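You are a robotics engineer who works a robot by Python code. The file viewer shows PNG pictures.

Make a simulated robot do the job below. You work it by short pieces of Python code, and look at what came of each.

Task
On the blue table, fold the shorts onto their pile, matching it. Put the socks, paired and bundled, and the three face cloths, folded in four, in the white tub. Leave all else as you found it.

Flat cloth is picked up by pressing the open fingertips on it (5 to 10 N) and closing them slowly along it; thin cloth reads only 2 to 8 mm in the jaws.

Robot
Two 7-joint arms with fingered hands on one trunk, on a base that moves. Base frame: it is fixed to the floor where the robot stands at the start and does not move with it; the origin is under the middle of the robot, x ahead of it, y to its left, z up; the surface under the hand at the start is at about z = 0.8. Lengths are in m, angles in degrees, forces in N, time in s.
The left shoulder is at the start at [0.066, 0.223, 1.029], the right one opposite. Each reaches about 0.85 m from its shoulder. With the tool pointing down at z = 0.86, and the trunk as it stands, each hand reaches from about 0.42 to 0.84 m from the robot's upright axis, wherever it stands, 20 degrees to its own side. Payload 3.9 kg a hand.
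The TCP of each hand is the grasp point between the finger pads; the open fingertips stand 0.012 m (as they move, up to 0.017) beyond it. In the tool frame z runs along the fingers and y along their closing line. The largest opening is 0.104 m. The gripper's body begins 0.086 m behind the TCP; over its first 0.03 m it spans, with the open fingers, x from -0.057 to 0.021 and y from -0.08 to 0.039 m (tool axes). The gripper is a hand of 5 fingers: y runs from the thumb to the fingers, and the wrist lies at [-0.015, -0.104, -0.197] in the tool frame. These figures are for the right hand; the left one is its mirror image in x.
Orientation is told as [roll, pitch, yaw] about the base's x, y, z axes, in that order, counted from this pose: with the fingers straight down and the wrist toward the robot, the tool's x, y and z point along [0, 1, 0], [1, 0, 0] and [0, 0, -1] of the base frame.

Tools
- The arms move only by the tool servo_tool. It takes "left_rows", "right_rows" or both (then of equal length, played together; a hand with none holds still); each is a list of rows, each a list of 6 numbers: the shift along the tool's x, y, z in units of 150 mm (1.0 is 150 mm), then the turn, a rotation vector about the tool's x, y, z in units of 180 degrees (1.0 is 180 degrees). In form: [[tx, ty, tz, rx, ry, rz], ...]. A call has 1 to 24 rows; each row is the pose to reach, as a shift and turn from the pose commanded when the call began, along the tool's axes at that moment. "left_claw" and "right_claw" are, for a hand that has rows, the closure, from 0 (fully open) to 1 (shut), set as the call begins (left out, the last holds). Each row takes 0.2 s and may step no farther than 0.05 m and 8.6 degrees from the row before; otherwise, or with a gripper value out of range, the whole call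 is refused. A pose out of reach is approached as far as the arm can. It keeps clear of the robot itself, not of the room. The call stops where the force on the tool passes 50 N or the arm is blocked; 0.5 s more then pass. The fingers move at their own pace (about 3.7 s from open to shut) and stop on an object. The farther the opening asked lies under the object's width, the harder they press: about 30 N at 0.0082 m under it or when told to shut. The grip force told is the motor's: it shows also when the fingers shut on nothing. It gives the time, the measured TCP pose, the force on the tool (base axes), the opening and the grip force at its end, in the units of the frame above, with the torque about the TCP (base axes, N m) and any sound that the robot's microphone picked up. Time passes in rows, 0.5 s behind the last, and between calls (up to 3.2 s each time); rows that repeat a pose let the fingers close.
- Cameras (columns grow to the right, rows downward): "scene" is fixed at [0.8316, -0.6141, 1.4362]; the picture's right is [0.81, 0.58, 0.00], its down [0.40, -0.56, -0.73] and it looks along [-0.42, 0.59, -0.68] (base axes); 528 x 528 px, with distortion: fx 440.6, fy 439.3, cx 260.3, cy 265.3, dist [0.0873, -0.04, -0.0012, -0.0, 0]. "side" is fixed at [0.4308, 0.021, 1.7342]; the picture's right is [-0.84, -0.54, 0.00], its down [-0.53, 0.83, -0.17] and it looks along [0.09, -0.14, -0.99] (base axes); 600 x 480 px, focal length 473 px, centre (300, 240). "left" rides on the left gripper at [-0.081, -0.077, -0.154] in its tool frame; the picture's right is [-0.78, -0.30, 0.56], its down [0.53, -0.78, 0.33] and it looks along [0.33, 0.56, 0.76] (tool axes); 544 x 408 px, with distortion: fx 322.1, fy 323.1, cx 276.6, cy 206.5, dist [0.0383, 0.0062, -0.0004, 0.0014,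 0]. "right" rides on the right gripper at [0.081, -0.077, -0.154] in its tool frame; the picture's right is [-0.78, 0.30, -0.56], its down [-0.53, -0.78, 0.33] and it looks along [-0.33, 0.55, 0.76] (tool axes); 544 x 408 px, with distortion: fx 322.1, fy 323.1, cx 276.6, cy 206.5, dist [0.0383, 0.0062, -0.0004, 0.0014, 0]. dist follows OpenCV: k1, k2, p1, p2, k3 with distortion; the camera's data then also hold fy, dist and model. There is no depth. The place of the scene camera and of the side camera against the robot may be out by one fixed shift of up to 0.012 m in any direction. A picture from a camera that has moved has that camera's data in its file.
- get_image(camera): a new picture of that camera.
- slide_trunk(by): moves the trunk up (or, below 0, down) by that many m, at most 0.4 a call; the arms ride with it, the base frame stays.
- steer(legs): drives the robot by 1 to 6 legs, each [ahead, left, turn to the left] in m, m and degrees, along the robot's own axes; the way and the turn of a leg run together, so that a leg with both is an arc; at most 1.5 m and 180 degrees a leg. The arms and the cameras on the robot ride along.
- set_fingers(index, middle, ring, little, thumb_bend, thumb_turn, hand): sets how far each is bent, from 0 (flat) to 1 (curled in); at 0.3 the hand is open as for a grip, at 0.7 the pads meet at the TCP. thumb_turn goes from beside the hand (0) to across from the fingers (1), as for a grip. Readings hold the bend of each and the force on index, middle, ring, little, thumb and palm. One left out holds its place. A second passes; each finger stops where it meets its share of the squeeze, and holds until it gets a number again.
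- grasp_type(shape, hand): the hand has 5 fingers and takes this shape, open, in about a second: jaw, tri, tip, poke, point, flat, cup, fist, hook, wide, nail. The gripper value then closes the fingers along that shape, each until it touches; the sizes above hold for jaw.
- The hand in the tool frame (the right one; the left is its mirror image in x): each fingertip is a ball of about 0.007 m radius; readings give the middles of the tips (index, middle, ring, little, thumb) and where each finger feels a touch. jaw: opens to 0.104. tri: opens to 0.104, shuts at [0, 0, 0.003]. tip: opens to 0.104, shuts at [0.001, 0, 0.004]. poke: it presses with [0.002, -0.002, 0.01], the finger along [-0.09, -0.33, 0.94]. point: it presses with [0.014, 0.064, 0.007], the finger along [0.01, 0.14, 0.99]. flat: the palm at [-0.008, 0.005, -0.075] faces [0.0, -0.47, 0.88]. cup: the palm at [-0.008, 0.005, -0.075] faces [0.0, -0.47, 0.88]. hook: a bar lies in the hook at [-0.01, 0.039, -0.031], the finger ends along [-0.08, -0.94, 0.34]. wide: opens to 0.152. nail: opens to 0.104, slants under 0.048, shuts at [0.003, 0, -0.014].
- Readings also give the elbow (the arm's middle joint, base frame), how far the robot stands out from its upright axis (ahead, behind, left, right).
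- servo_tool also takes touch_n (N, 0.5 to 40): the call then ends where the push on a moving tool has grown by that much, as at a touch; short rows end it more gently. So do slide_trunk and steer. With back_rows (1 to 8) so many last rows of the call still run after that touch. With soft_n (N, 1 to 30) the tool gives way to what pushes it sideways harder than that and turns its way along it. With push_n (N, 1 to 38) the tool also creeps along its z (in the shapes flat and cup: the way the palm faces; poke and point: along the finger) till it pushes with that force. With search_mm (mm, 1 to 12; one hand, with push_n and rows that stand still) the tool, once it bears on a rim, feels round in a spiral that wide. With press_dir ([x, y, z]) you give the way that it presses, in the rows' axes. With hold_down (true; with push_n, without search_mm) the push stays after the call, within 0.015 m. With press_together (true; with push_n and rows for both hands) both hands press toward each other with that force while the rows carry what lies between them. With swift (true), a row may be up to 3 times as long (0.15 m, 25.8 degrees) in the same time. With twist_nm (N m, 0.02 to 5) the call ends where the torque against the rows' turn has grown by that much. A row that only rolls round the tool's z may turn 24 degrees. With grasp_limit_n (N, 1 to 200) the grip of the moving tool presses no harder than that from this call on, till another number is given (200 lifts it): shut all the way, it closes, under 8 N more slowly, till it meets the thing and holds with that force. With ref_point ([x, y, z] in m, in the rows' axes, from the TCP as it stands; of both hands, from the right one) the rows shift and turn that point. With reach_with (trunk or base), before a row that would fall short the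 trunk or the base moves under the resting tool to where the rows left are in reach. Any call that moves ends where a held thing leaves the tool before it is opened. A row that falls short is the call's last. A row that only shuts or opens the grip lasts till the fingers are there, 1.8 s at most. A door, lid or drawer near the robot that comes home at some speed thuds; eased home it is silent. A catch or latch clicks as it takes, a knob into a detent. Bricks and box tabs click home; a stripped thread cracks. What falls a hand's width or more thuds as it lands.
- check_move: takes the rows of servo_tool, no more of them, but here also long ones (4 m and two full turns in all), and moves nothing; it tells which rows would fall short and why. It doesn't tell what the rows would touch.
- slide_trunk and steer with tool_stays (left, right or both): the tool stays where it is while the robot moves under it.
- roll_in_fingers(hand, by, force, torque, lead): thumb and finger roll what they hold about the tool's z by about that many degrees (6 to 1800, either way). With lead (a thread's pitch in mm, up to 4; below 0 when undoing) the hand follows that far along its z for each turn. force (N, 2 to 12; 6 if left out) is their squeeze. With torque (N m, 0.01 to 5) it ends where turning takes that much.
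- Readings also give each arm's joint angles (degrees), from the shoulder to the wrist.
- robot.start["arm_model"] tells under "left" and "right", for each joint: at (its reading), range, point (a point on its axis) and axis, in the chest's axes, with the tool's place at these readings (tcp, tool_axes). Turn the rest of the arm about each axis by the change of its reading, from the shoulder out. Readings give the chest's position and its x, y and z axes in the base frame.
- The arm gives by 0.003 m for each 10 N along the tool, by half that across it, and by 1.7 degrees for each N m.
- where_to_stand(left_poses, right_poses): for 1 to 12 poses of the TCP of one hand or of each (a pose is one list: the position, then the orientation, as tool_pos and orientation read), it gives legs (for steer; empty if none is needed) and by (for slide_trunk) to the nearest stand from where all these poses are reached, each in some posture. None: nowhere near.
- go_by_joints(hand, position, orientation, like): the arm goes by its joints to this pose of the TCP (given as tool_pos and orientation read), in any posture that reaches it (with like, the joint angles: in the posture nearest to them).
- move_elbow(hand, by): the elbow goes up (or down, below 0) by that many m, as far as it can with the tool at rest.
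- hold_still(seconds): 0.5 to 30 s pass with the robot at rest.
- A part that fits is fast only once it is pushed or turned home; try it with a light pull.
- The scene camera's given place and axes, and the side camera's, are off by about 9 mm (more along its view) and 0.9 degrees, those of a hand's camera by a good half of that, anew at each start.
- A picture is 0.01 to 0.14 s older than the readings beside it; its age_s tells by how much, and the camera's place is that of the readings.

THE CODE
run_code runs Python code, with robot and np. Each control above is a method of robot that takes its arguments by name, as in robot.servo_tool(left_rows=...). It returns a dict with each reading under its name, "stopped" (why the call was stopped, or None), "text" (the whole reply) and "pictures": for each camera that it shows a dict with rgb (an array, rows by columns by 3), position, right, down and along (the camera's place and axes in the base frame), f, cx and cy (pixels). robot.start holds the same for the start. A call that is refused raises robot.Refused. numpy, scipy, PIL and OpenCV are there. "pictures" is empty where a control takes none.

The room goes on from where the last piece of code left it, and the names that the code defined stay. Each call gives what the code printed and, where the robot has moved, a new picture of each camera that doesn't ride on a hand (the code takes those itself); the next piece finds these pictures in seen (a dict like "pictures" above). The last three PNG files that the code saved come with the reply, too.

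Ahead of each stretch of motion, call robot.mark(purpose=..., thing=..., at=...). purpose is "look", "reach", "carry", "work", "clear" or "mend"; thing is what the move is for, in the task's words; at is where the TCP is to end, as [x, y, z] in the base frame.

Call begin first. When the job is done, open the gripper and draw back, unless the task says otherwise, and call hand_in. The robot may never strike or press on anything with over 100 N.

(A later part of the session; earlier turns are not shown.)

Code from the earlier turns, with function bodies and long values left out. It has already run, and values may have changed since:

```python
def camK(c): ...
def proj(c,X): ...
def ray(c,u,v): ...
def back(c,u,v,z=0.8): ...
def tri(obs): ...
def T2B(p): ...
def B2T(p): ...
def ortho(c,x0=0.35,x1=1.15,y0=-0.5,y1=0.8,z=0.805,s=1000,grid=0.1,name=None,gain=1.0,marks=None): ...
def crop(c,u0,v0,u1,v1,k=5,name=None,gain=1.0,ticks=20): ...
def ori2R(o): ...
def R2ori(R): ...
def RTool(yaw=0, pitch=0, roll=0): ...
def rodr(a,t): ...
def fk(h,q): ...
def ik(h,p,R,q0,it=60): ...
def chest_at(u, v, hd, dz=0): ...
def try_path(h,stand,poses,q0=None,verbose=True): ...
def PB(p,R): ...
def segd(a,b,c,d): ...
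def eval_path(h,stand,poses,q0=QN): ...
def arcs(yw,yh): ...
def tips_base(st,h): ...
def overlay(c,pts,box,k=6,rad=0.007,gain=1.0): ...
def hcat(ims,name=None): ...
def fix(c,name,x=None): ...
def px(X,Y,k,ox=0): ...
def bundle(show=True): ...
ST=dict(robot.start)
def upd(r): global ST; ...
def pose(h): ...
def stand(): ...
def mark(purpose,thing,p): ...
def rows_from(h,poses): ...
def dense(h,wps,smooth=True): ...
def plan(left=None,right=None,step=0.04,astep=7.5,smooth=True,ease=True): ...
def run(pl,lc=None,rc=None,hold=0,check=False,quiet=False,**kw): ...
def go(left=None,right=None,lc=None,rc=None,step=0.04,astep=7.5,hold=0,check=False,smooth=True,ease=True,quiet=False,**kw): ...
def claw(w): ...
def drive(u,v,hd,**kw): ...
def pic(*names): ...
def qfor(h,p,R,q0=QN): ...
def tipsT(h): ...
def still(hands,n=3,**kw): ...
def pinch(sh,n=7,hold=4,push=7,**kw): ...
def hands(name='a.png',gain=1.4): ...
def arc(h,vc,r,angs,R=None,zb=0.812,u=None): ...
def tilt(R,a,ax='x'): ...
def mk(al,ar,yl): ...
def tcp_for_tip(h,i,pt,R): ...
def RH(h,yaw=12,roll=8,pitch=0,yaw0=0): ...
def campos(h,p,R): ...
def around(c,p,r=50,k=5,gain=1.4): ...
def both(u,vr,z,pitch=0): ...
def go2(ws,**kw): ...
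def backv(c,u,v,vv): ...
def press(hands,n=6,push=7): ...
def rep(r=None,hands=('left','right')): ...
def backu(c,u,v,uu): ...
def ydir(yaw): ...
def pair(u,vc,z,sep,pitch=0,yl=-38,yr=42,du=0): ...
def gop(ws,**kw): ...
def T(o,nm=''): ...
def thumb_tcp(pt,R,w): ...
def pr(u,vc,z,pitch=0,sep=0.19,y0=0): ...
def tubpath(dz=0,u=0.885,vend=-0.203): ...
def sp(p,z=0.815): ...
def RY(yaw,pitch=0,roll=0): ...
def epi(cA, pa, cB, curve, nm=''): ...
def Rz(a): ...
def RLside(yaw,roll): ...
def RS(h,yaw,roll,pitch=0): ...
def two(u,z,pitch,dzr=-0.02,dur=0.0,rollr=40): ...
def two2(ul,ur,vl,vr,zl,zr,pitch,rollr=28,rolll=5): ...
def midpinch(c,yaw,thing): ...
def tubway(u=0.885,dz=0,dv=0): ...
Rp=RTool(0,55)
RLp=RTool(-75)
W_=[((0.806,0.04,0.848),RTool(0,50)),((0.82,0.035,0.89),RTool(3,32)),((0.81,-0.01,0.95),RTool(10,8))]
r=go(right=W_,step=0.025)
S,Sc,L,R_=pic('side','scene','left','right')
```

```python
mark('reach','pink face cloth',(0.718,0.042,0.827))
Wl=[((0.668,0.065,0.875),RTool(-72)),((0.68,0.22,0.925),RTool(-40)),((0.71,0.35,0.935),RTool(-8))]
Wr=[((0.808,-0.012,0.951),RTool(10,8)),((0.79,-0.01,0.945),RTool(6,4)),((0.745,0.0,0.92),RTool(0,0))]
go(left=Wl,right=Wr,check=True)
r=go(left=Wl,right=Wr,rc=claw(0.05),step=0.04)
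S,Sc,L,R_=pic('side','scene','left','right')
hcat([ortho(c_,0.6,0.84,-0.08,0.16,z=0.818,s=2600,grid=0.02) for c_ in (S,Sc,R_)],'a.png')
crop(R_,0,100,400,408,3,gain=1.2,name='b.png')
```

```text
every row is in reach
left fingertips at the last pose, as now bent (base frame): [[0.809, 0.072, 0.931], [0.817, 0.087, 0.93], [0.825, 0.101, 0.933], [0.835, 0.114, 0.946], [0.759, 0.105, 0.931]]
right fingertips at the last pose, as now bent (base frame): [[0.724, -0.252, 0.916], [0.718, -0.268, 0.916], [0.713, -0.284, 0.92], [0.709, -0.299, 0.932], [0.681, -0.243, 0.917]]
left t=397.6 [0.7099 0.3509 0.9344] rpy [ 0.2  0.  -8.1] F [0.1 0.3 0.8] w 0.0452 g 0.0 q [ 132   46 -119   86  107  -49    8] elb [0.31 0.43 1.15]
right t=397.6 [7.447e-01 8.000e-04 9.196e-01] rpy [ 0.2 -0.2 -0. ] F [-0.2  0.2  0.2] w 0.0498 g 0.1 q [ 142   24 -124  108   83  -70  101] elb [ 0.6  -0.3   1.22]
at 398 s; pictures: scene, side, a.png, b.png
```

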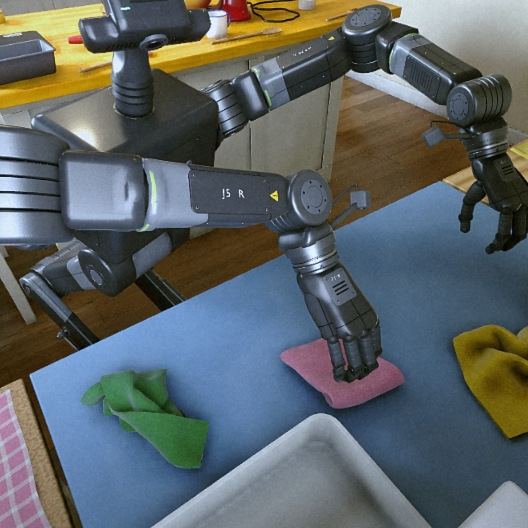

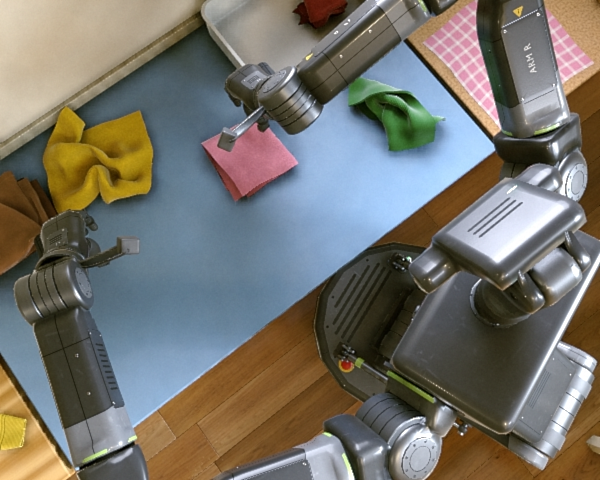

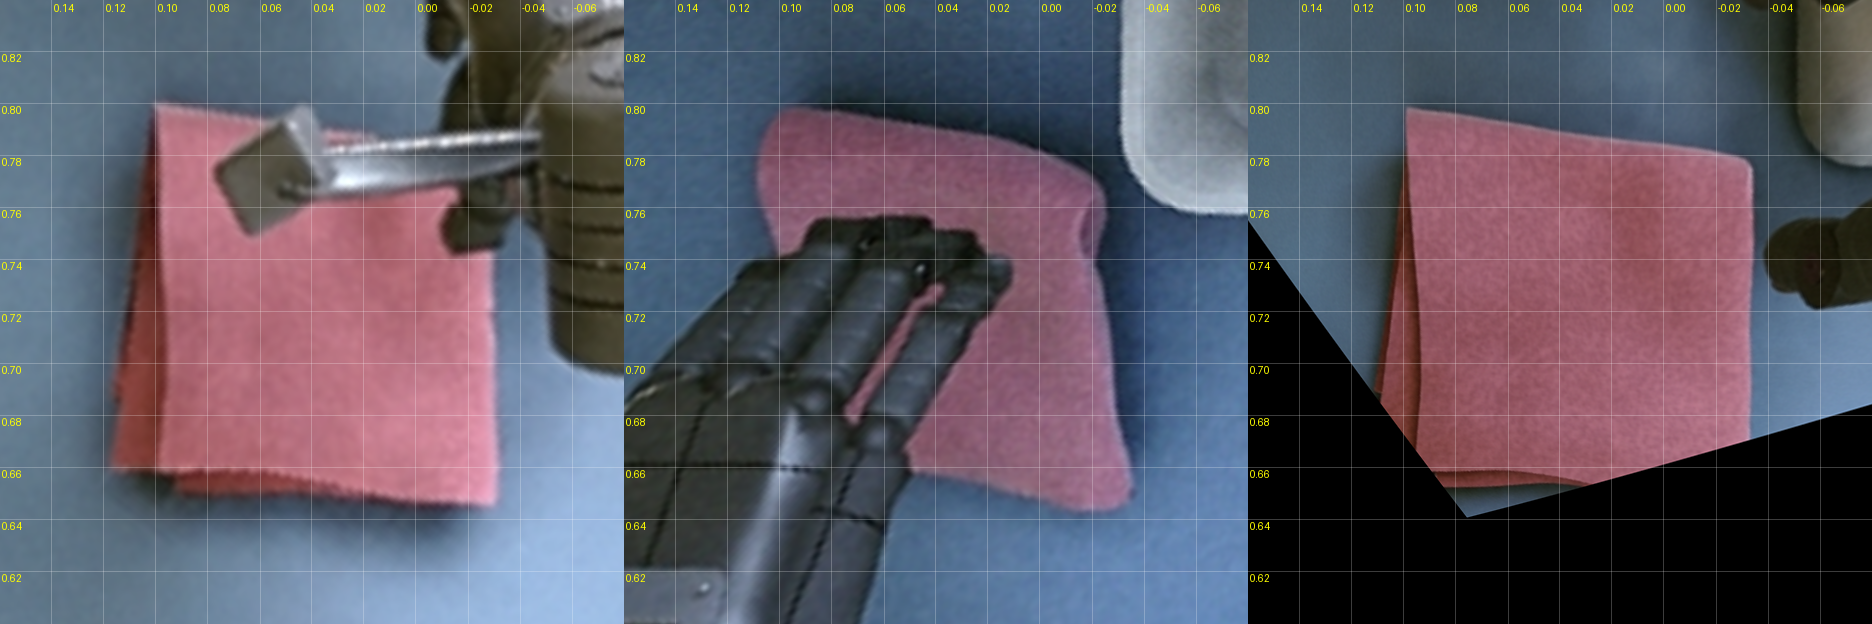

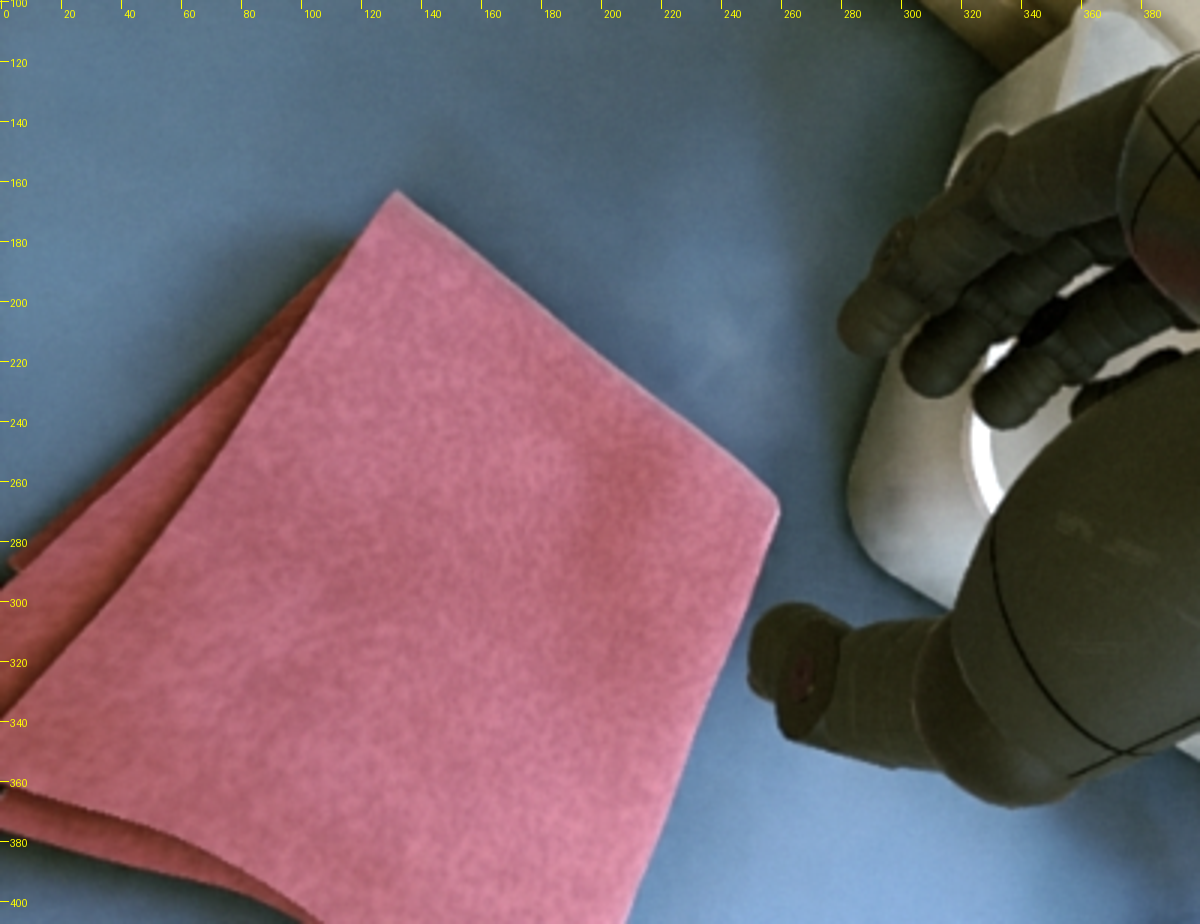

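```python
Rm=RTool(-4)
r=go(right=[((0.73,0.038,0.865),Rm),((0.726,0.043,0.831),Rm)],step=0.03)
press(['right'],5,8)
pinch({'right':(0,0,0)},n=1,hold=1,push=8)
mark('carry','pink face cloth',(0.885,-0.15,0.83))
r=go(right=[((0.728,0.04,0.89),Rm),((0.745,0.015,0.955),RTool(-2))],step=0.03)
S,Sc,L,R_=pic('side','scene','left','right')
p=pose('right')[0]-[0,0,0.03]
hcat([around(S,p,60,5,1.1),around(Sc,p,70,4,1.2),crop(R_,100,130,400,408,2,gain=1.3)],'a.png')
crop(L,304,0,544,240,3,gain=1.3,name='b.png')
```

```text
right t=399.6 [0.7269 0.0428 0.8312] rpy [-0.1  0.  -3.9] F [-0.3  0.1  0.6] w 0.0498 g 0.1 q [ 132   13 -127  105   76  -69  117] elb [ 0.62 -0.23  1.19]
right t=401.2 [0.7278 0.0428 0.8242] rpy [-0.1 -0.2 -4. ] F [-0.4 -1.   6.6] w 0.0498 g 0.1 q [ 131   13 -127  105   75  -69  118] elb [ 0.62 -0.23  1.18]
right t=404.1 [0.7275 0.0443 0.824 ] rpy [ 0.1 -0.2 -3.9] F [1.1 0.9 7.9] w 0.0011 g 30.4 q [ 131   13 -127  105   75  -69  118] elb [ 0.62 -0.22  1.18]
right t=405.8 [0.7452 0.0133 0.9516] rpy [-0.4  0.2 -2.3] F [ 0.1  0.  -0.3] w 0.0 g 29.5 q [ 143   22 -120  103   88  -75   98] elb [ 0.59 -0.29  1.23]
at 406 s; pictures: scene, side, a.png, b.png
```

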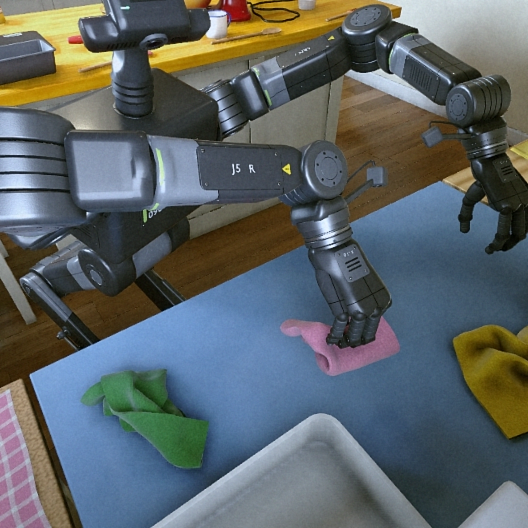

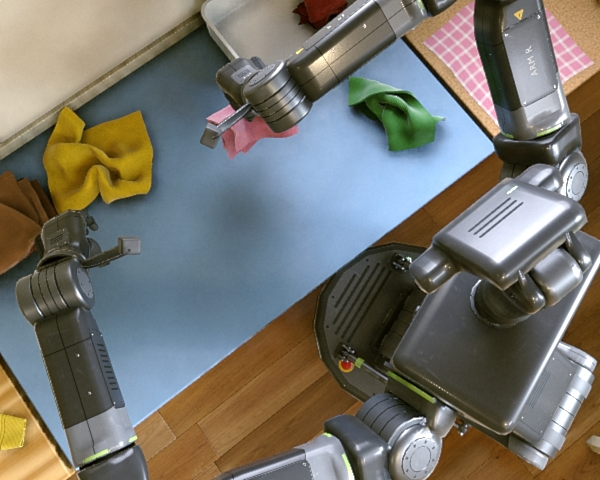

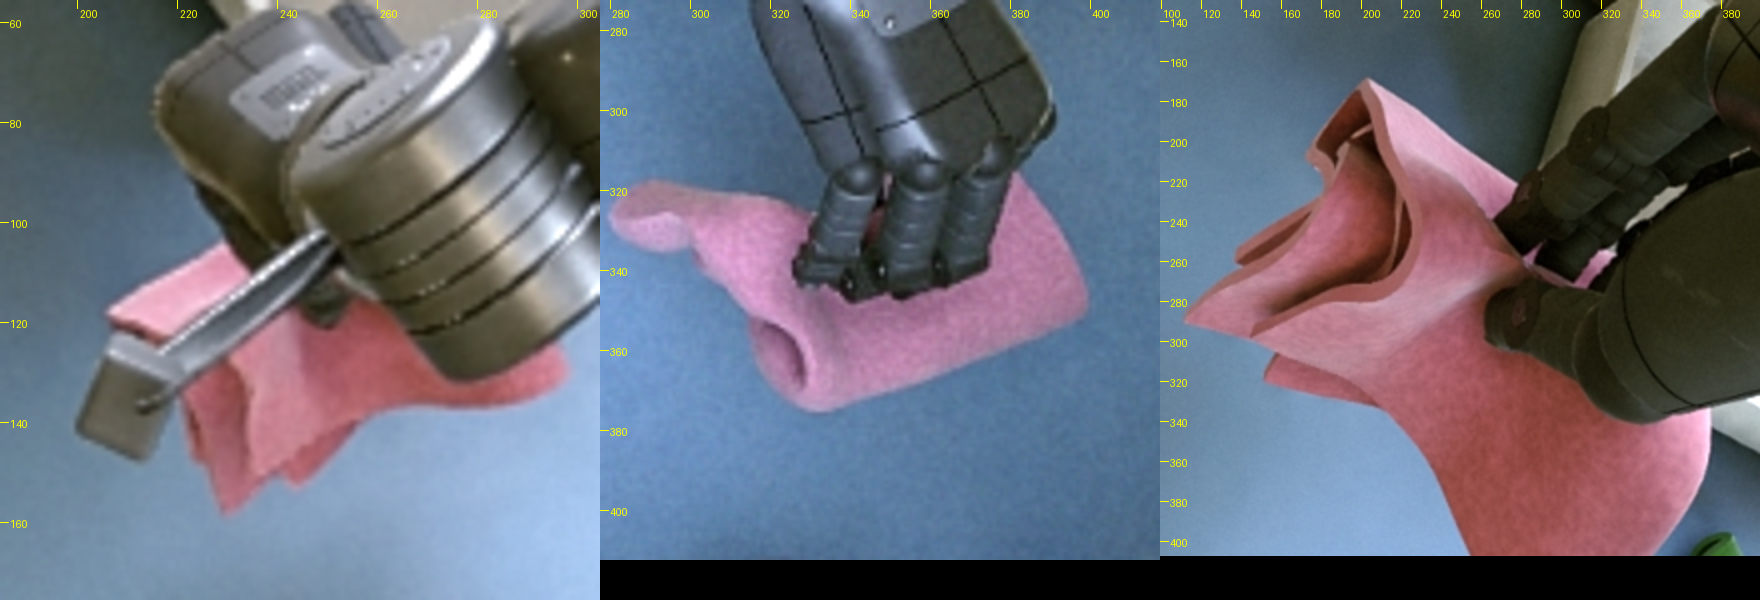

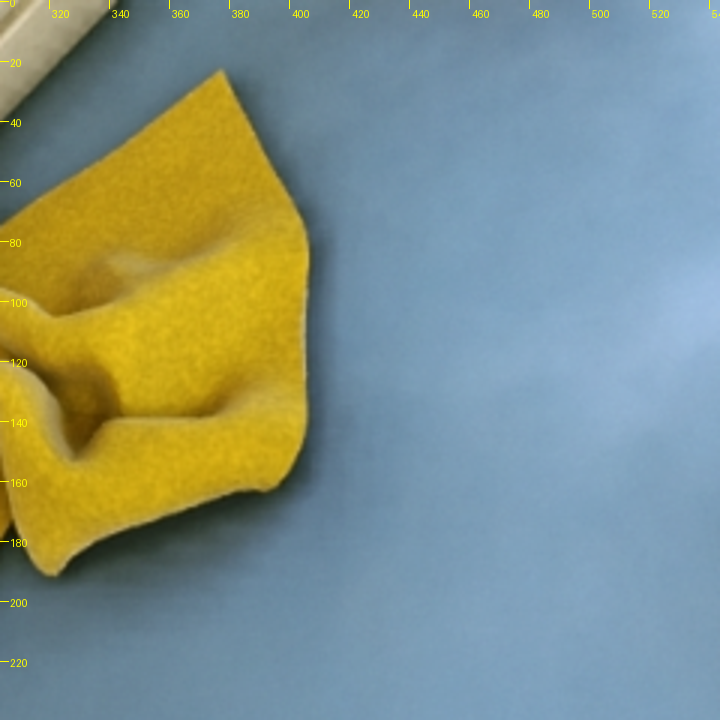

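```python
R0t=RTool(2)
W_=[((0.81,-0.08,0.968),R0t),((0.866,-0.153,0.945),R0t),((0.868,-0.155,0.878),R0t),((0.887,-0.155,0.85),R0t),((0.892,-0.155,0.833),R0t)]
go(right=W_,check=True)
r=go(right=W_,step=0.028)
r=go(right=[((0.892,-0.155,0.836),R0t)],rc=claw(0.045),hold=1,quiet=True)
mark('clear','pink face cloth',(0.74,-0.10,0.98))
r=go(right=[((0.89,-0.155,0.89),R0t),((0.85,-0.15,0.95),RTool(10)),((0.76,-0.13,0.985),RTool(25))],step=0.035)
S,Sc,L,R_=pic('side','scene','left','right')
hcat([crop(S,190,0,400,120,4,gain=1.1),crop(R_,0,0,544,408,2,gain=1.2)],'a.png')
```

```text
every row is in reach
right fingertips at the last pose, as now bent (base frame): [[0.793, -0.44, 0.828], [0.788, -0.457, 0.827], [0.781, -0.472, 0.832], [0.777, -0.487, 0.844], [0.771, -0.442, 0.829]]
right t=409.4 [ 0.8923 -0.1541  0.8344] rpy [ 0.4 -0.1  2.3] F [-0.2  0.5  2.4] w 0.0 g 29.8 q [ 124   48 -123   94   68  -57   72] elb [ 0.62 -0.41  1.11]
STOPPED: stopped in row 3 (right hand): the held thing left the tool; the commanded pose is now the measured one
  > stopped in row 3 (right hand): the held thing left the tool; the commanded pose is now the measured one
right t=412.1 [ 0.8837 -0.1543  0.9025] rpy [-0.1  0.   3.8] F [-0.2  0.6  0.1] w 0.0407 g 0.1 q [ 132   49 -121   94   75  -63   65] elb [ 0.6  -0.42  1.14]
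at 412 s; pictures: scene, side, a.png
```

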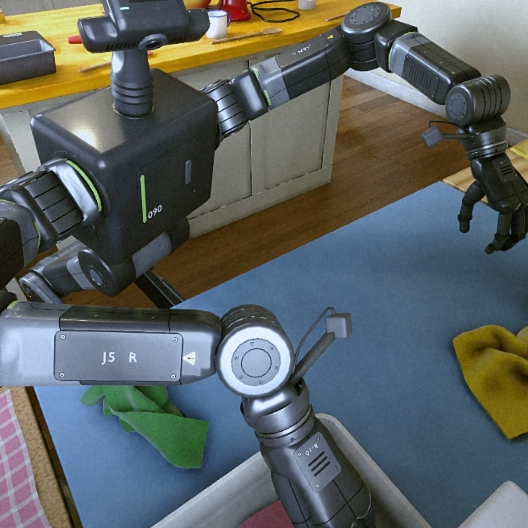

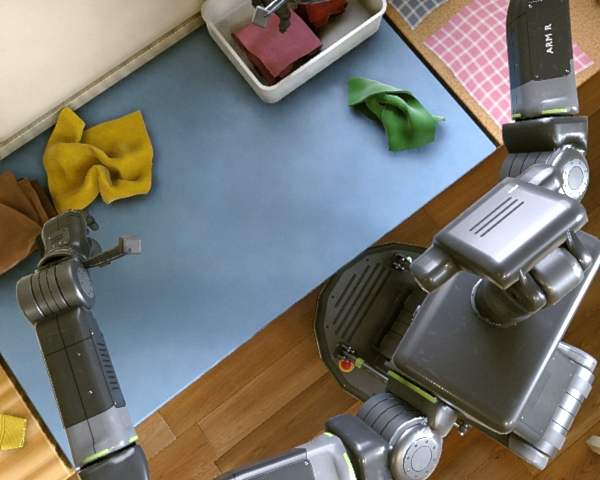

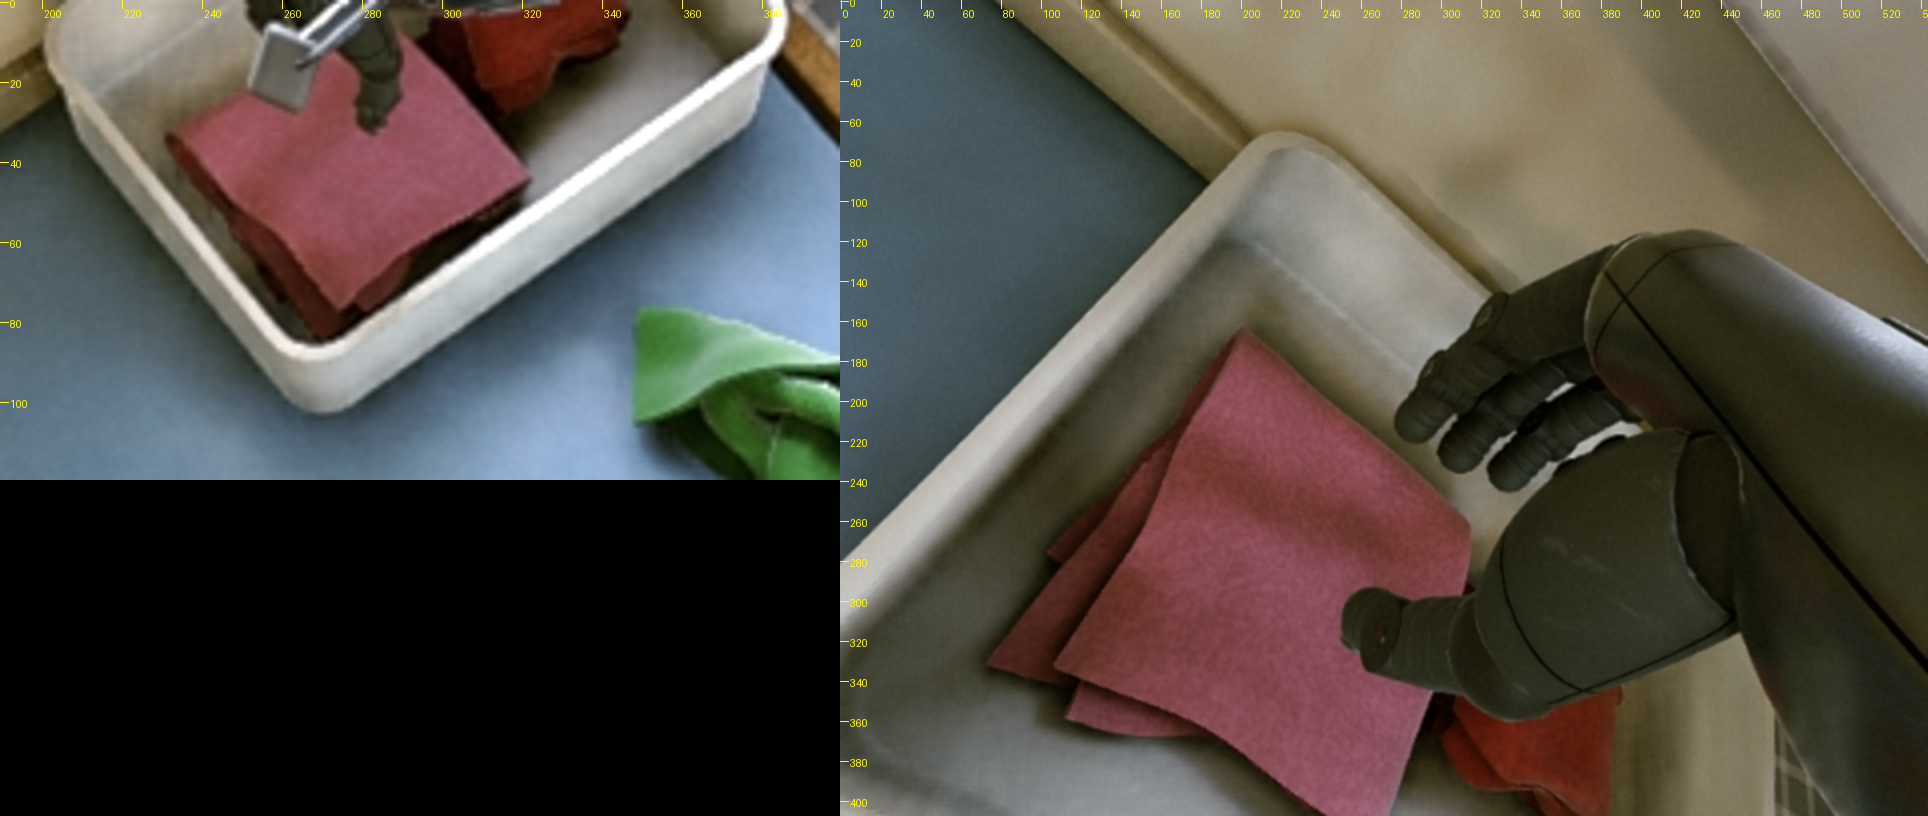

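```python
for nm,o in [('top outer',[(S,274,77),(R_,107,333)]),('bottom inner',[(S,270,85),(R_,74,332)]),('bottom outer',[(S,260,76),(R_,104,276)]),('fold left',[(S,231.5,34),(R_,201,164)])]: T(o,nm)
hcat([ortho(S,0.76,1.03,-0.38,-0.04,z=0.82,s=2400,grid=0.02,gain=1.3),ortho(R_,0.76,1.03,-0.38,-0.04,z=0.82,s=2400,grid=0.02,gain=1.3)],'a.png')
hcat([ortho(c_,0.75,1.06,0.13,0.44,z=0.808,s=2000,grid=0.02,gain=1.1) for c_ in (S,Sc,L)],'b.png')
crop(L,170,0,420,250,4,name='c.png')
```

```text
top outer [ 0.823 -0.106  0.82 ] [[0.8, -0.2], [-1.6, -2.5]]
bottom inner [ 0.817 -0.092  0.811] [[1.0, -0.1], [-1.6, -3.3]]
bottom outer [ 0.851 -0.088  0.804] [[0.1, 0.0], [-0.1, -0.3]]
fold left [ 0.96  -0.095  0.813] [[0.1, 0.2], [0.4, -0.3]]
at 412 s; pictures: a.png, b.png, c.png
```

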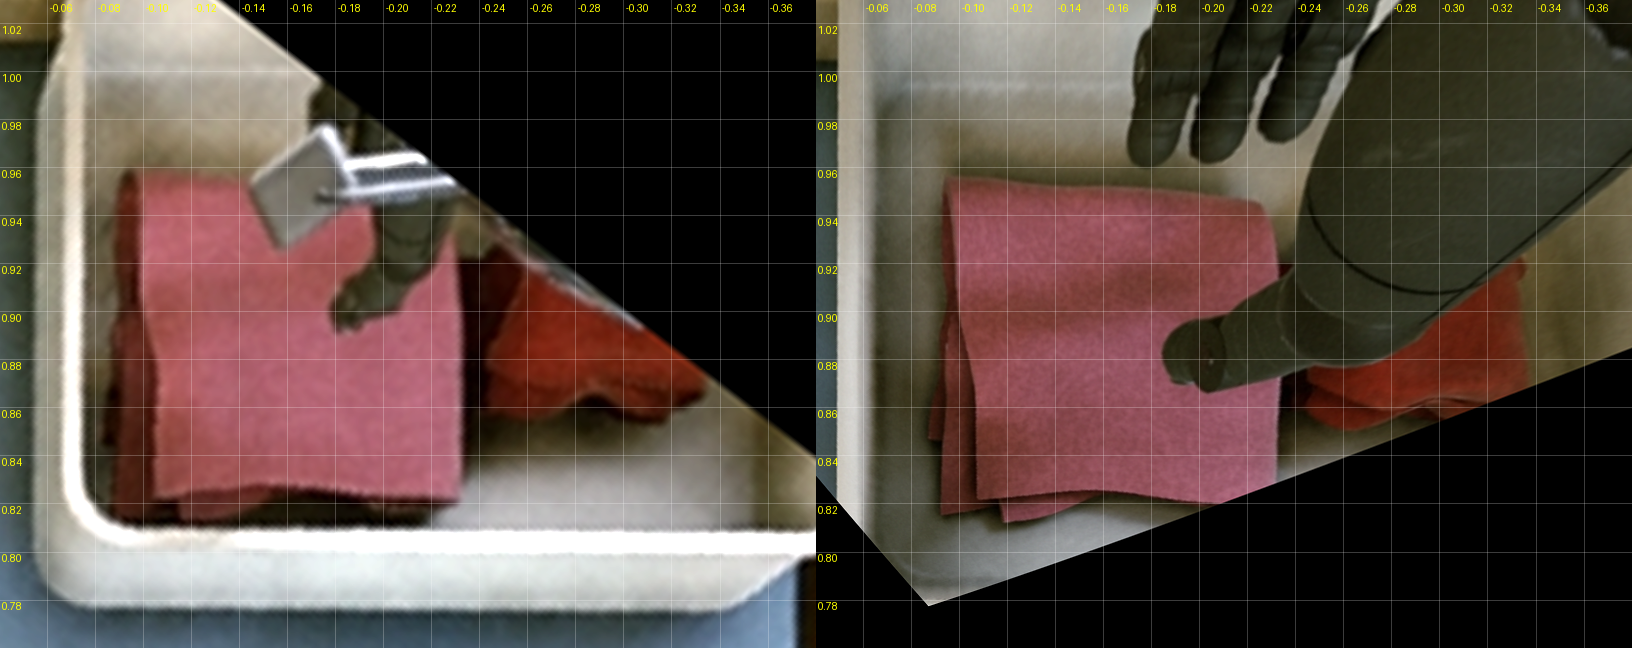

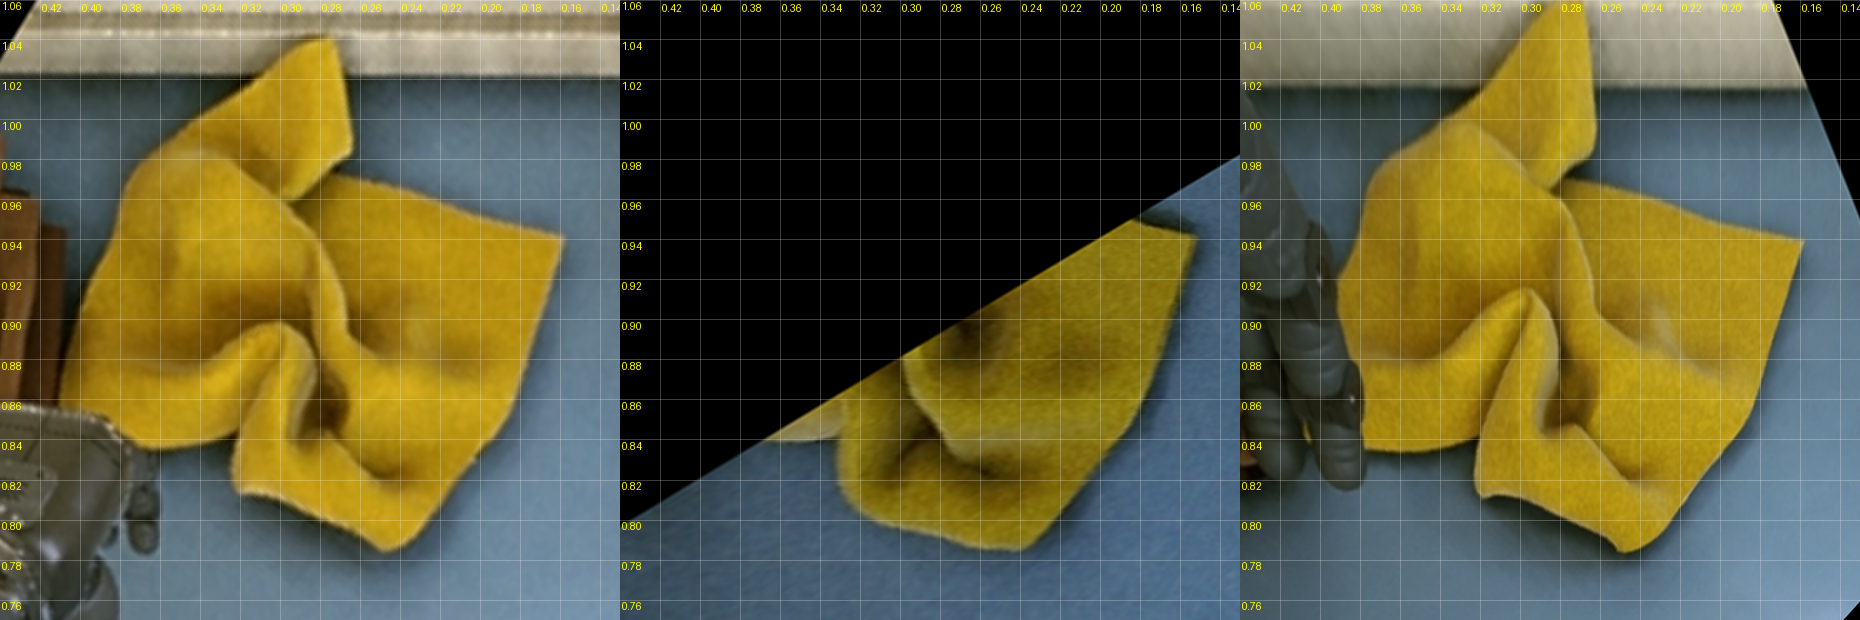

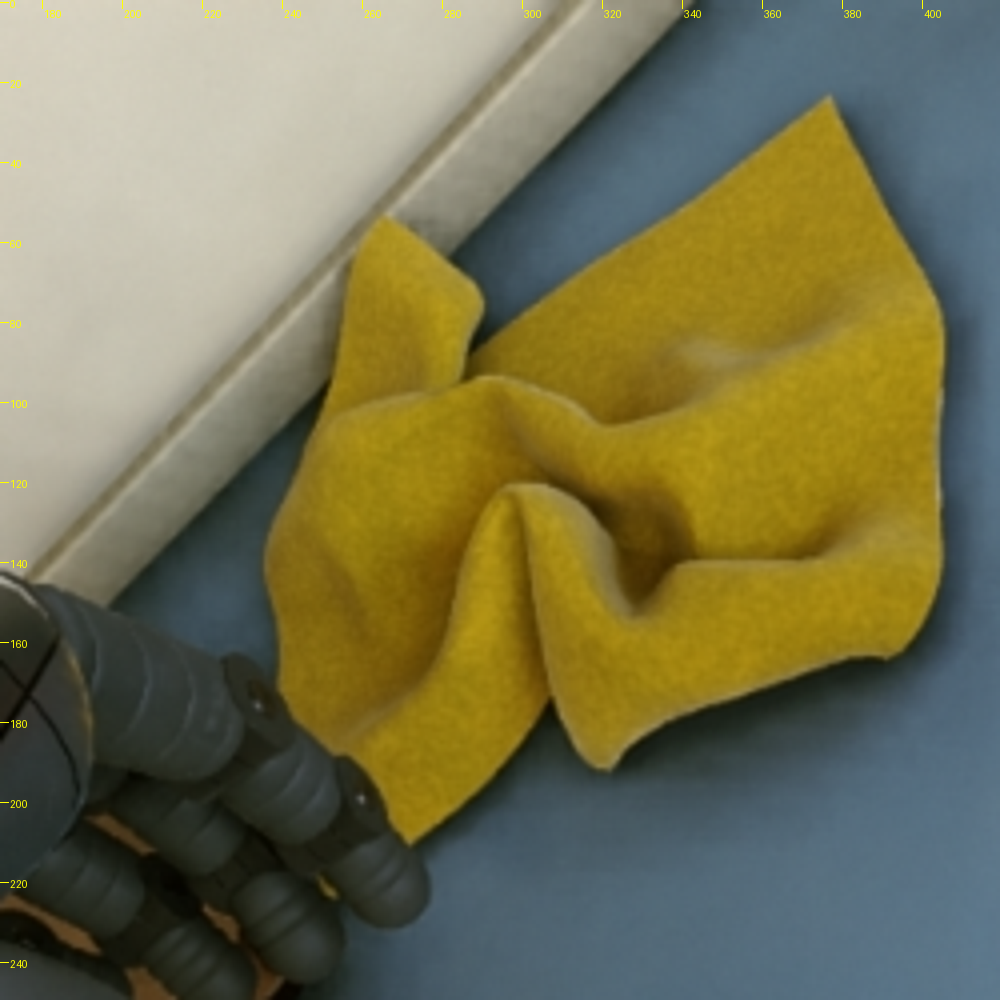

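```python
qR=np.array(ST['right_joint angles']);qL=np.array(ST['left_joint angles'])
Cp=np.array([0.922,0.2065,0.814])
tests=[('C','right',[((0.8,0,0.98),RTool(40)),(Cp+[0,0,0.08],RTool(72)),(Cp,RTool(72)),((0.8,0.12,1.1),RTool(72,-20))]),
 ('tub','right',[((0.8,0,0.97),RTool(5)),((0.868,-0.155,0.96),RTool(5)),((0.892,-0.155,0.85),RTool(5))]),
 ('tub90','right',[((0.8,0,0.97),RTool(85)),((0.885,-0.1,1.0),RTool(90)),((0.885,-0.2,0.86),RTool(90))]),
 ('green','right',[((0.72,-0.15,0.95),RTool(40)),((0.67,-0.2,0.83),RTool(60))]),
 ('ZR','right',[((0.66,0.08,1.08),RS('right',8,10,-10)),((0.8,0.08,0.92),RS('right',8,10,0)),((0.68,0.08,0.83),RS('right',8,10,-15))]),
 ('ZL','left',[((0.66,0.28,1.08),RS('left',0,5,-10)),((0.8,0.28,0.92),RS('left',0,5,0)),((0.68,0.28,0.83),RS('left',0,5,-15))])]
for st in [(0.2,-0.081,19.6,0),(0.2,0.0,19.6,0),(0.21,0.04,19.6,0),(0.21,0.08,19.6,0),(0.21,0.0,30,0),(0.2,0.12,15,0),(0.22,0.06,19.6,0)]:
    print(st,[(nm,round(float(eval_path(h,st,ps,qR if h=='right' else qL)[0]),1)) for nm,h,ps in tests])
```

```text
(0.2, -0.081, 19.6, 0) [('C', -5.0), ('tub', 31.5), ('tub90', 26.2), ('green', 12.2), ('ZR', 22.9), ('ZL', 30.2)]
(0.2, 0.0, 19.6, 0) [('C', -5.2), ('tub', 31.0), ('tub90', 22.4), ('green', 16.1), ('ZR', 10.0), ('ZL', 24.3)]
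(0.21, 0.04, 19.6, 0) [('C', 15.2), ('tub', 30.1), ('tub90', 20.9), ('green', 17.7), ('ZR', 3.2), ('ZL', 20.7)]
(0.21, 0.08, 19.6, 0) [('C', 25.0), ('tub', 30.0), ('tub90', 18.1), ('green', 22.1), ('ZR', -2.9), ('ZL', 20.2)]
(0.21, 0.0, 30, 0) [('C', 29.2), ('tub', 23.8), ('tub90', 23.4), ('green', 10.7), ('ZR', -1.4), ('ZL', 31.5)]
(0.2, 0.12, 15, 0) [('C', 15.8), ('tub', 33.7), ('tub90', 7.6), ('green', 30.5), ('ZR', -1.4), ('ZL', 18.9)]
(0.22, 0.06, 19.6, 0) [('C', 26.0), ('tub', 29.3), ('tub90', 20.5), ('green', 18.0), ('ZR', -2.4), ('ZL', 18.2)]
at 412 s; pictures: none, as the robot has not moved
```

```python
tests=[('C','right',[((0.8,0,0.98),RTool(40)),(Cp+[0,0,0.08],RTool(72)),(Cp,RTool(72)),((0.8,0.14,1.05),RTool(72,-15)),((0.73,0.12,1.17),RTool(72,-30))]),
 ('L2','left',[((0.71,0.35,0.935),RTool(-8)),((0.76,0.29,1.0),RLside(5,70)),((0.76,0.18,0.965),RLside(5,70))]),
 ('ZR','right',[((0.72,0.08,1.08),RS('right',8,10,-10)),((0.86,0.08,0.92),RS('right',8,10,0)),((0.76,0.08,0.83),RS('right',8,10,-15)),((0.72,0.08,0.86),RS('right',20,10,0))]),
 ('ZL','left',[((0.72,0.28,1.08),RS('left',0,5,-10)),((0.86,0.28,0.92),RS('left',0,5,0)),((0.76,0.28,0.83),RS('left',0,5,-15))]),
 ('mid','right',[((0.78,0.1,0.9),RTool(80)),((0.78,0.18,0.82),RTool(90)),((0.78,0.3,0.82),RTool(90))])]
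for st in [(0.21,0.04,19.6,0),(0.21,0.06,19.6,0),(0.215,0.05,19.6,0),(0.21,0.02,25,0)]:
    print(st,[(nm,round(float(eval_path(h,st,ps,qR if h=='right' else qL)[0]),1)) for nm,h,ps in tests])
print(ST['stands out'])
```

```text
(0.21, 0.04, 19.6, 0) [('C', 15.2), ('L2', 38.5), ('ZR', 16.5), ('ZL', 35.3), ('mid', 34.2)]
(0.21, 0.06, 19.6, 0) [('C', 20.6), ('L2', 41.6), ('ZR', 14.5), ('ZL', 34.4), ('mid', 38.1)]
(0.215, 0.05, 19.6, 0) [('C', 21.1), ('L2', 40.0), ('ZR', 14.6), ('ZL', 34.8), ('mid', 36.6)]
(0.21, 0.02, 25, 0) [('C', 23.6), ('L2', 37.4), ('ZR', 14.2), ('ZL', 27.9), ('mid', 39.9)]
[0.7, 0.43, 0.52, 0.54]
at 412 s; pictures: none, as the robot has not moved
```

```python
mark('reach','yellow face cloth',Cp)
r=go(right=[((0.872,-0.14,0.94),RTool(18)),((0.86,-0.10,0.955),RTool(45))],rc=claw(0.05),step=0.035)
drive(0.212,0.055,19.6)
S,Sc,L,R_=pic('side','scene','left','right')
hcat([ortho(c_,0.8,1.06,0.08,0.34,z=0.806,s=2400,grid=0.02,gain=1.1) for c_ in (S,L,R_)],'a.png')
print(pose('right')[0],pose('left')[0])
```

```text
right t=413.8 [ 0.8603 -0.0992  0.9543] rpy [-0.3  0.1 45.2] F [ 0.4  0.1 -0.2] w 0.0498 g 0.0 q [ 129   49 -109   88  100  -57   12] elb [ 0.61 -0.42  1.13]
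left t=415.8 [0.7215 0.4842 0.9344] rpy [ 0.3  0.  -8.1] F [0.3 0.1 0.7] w 0.0452 g 0.1 q [ 133   45 -121   86  107  -48    8] elb [0.32 0.57 1.15]
right t=415.8 [0.8722 0.0346 0.9549] rpy [-0.2 -0.  45.1] F [0.1 0.4 0. ] w 0.0498 g 0.0 q [ 129   50 -109   88  100  -57   12] elb [ 0.62 -0.29  1.13]
stand [ 0.206  0.052 19.7  ]
[0.87217337 0.03463253 0.9549    ] [0.72152248 0.48415939 0.9344    ]
at 416 s; pictures: scene, side, a.png
```

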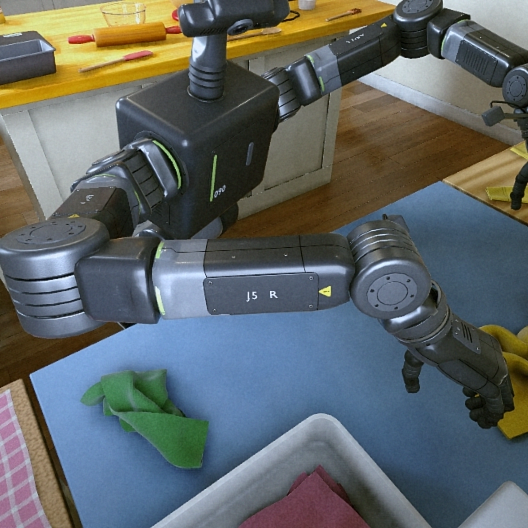

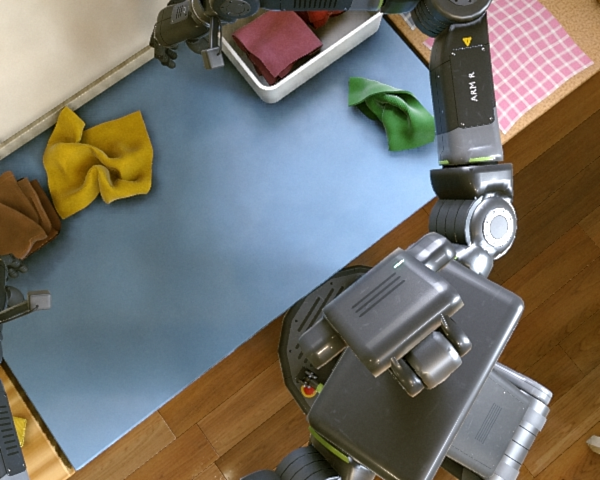

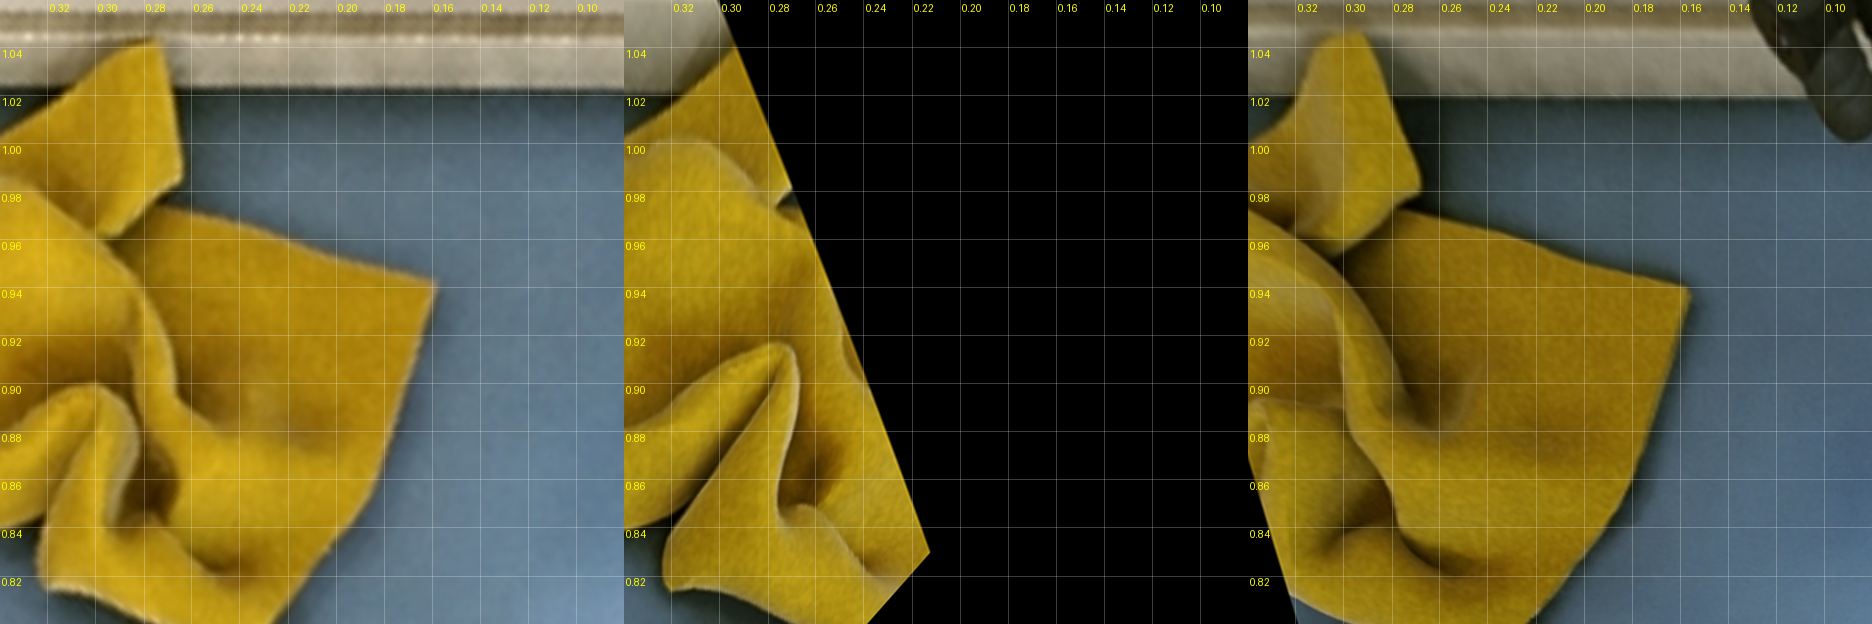

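```python
Rc=RTool(72);Cp=np.array([0.922,0.208,0.8215])
W_=[((0.91,0.17,0.89),RTool(68)),(Cp,Rc)]
go(right=W_+[(Cp-[0,0,0.008],Rc)],check=True)
r=go(right=W_,rc=claw(0.046),step=0.035)
press(['right'],5,8)
pinch({'right':(0,0,0)},n=1,hold=1,push=8)
mark('work','yellow face cloth',(0.74,0.12,1.17))
r=go(right=[((0.915,0.205,0.87),Rc)],step=0.025)
S,Sc,L,R_=pic('side','scene','left','right')
crop(R_,100,100,420,408,3,gain=1.2,name='a.png')
```

```text
every row is in reach
right fingertips at the last pose, as now bent (base frame): [[0.953, -0.086, 0.809], [0.967, -0.096, 0.809], [0.98, -0.107, 0.813], [0.993, -0.114, 0.825], [0.918, -0.141, 0.81]]
right t=417.9 [0.9221 0.2088 0.8209] rpy [ 0.1  0.3 71.8] F [0.1 0.7 0.4] w 0.046 g 0.0 q [102  17 -95  42 114 -55 -34] elb [ 0.67 -0.09  1.03]
right t=419.3 [0.9224 0.2088 0.8138] rpy [ 0.   0.  71.8] F [-0.4 -0.5  7.4] w 0.0464 g 0.0 q [101  16 -95  41 114 -54 -34] elb [ 0.67 -0.09  1.03]
right t=422.2 [0.9234 0.2091 0.8141] rpy [-0.2 -0.1 71.7] F [ 0.7 -0.4  8. ] w 0.0 g 29.8 q [101  16 -95  41 113 -54 -34] elb [ 0.67 -0.09  1.03]
right t=424.3 [0.9141 0.2041 0.8643] rpy [ 0.   0.2 72.3] F [ 0.1  0.3 -0.3] w 0.0 g 30.3 q [106  19 -93  46 112 -59 -30] elb [ 0.67 -0.11  1.05]
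at 424 s; pictures: scene, side, a.png
```

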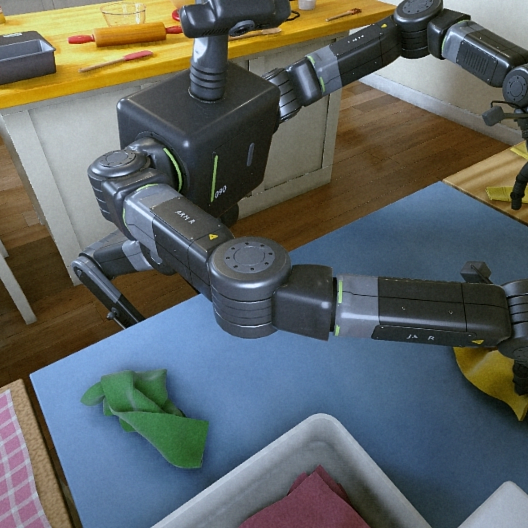

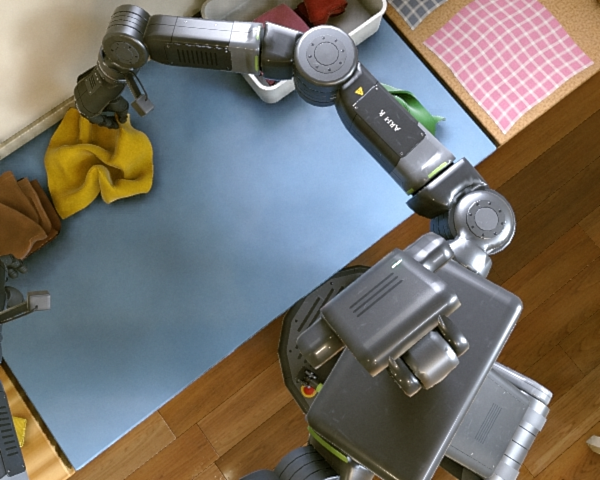

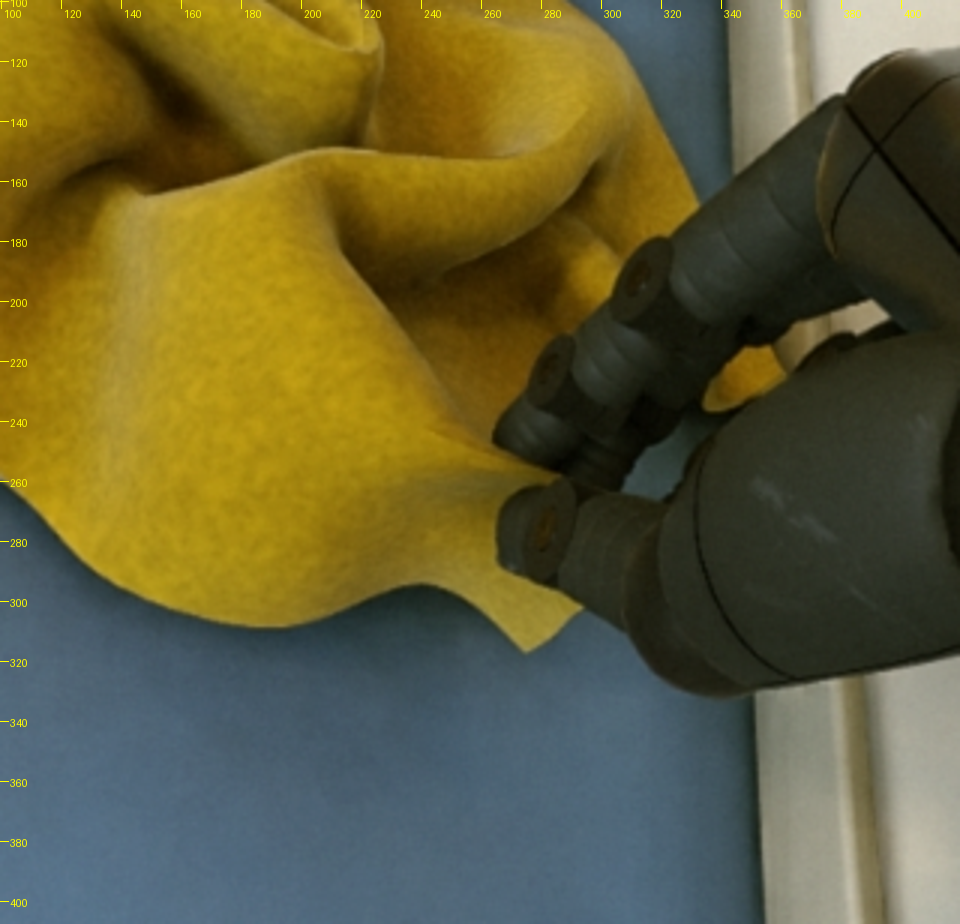

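```python
W_=[((0.87,0.19,0.96),RTool(68,-5)),((0.80,0.16,1.08),RTool(58,-15)),((0.74,0.13,1.16),RTool(45,-22))]
Wl=[((0.725,0.48,0.94),RTool(-8)),((0.73,0.46,0.96),RLside(-6,15)),((0.735,0.43,0.99),RLside(-3,40))]
go(right=W_,left=Wl,check=True)
r=go(right=W_,left=Wl,step=0.033,lc=claw(0.065),hold=2)
```

```text
every row is in reach
left fingertips at the last pose, as now bent (base frame): [[0.861, 0.139, 0.991], [0.867, 0.151, 0.98], [0.872, 0.164, 0.971], [0.882, 0.182, 0.972], [0.807, 0.167, 0.988]]
right fingertips at the last pose, as now bent (base frame): [[0.743, -0.12, 1.158], [0.75, -0.132, 1.159], [0.753, -0.153, 1.16], [0.756, -0.167, 1.172], [0.733, -0.133, 1.154]]
left t=427.4 [0.735  0.4295 0.9899] rpy [-40.1  -0.3  -2.9] F [-0.2 -0.2  0.7] w 0.0638 g 0.0 q [ 120   47 -104   72  140  -55    4] elb [0.33 0.57 1.11]
right t=427.4 [0.7406 0.1287 1.1604] rpy [  0.3 -22.   44.9] F [ 0.3  0.7 -0.6] w 0.0 g 29.9 q [148  46 -97 106  92 -60  43] elb [ 0.58 -0.29  1.2 ]
at 428 s; pictures: scene, side
```

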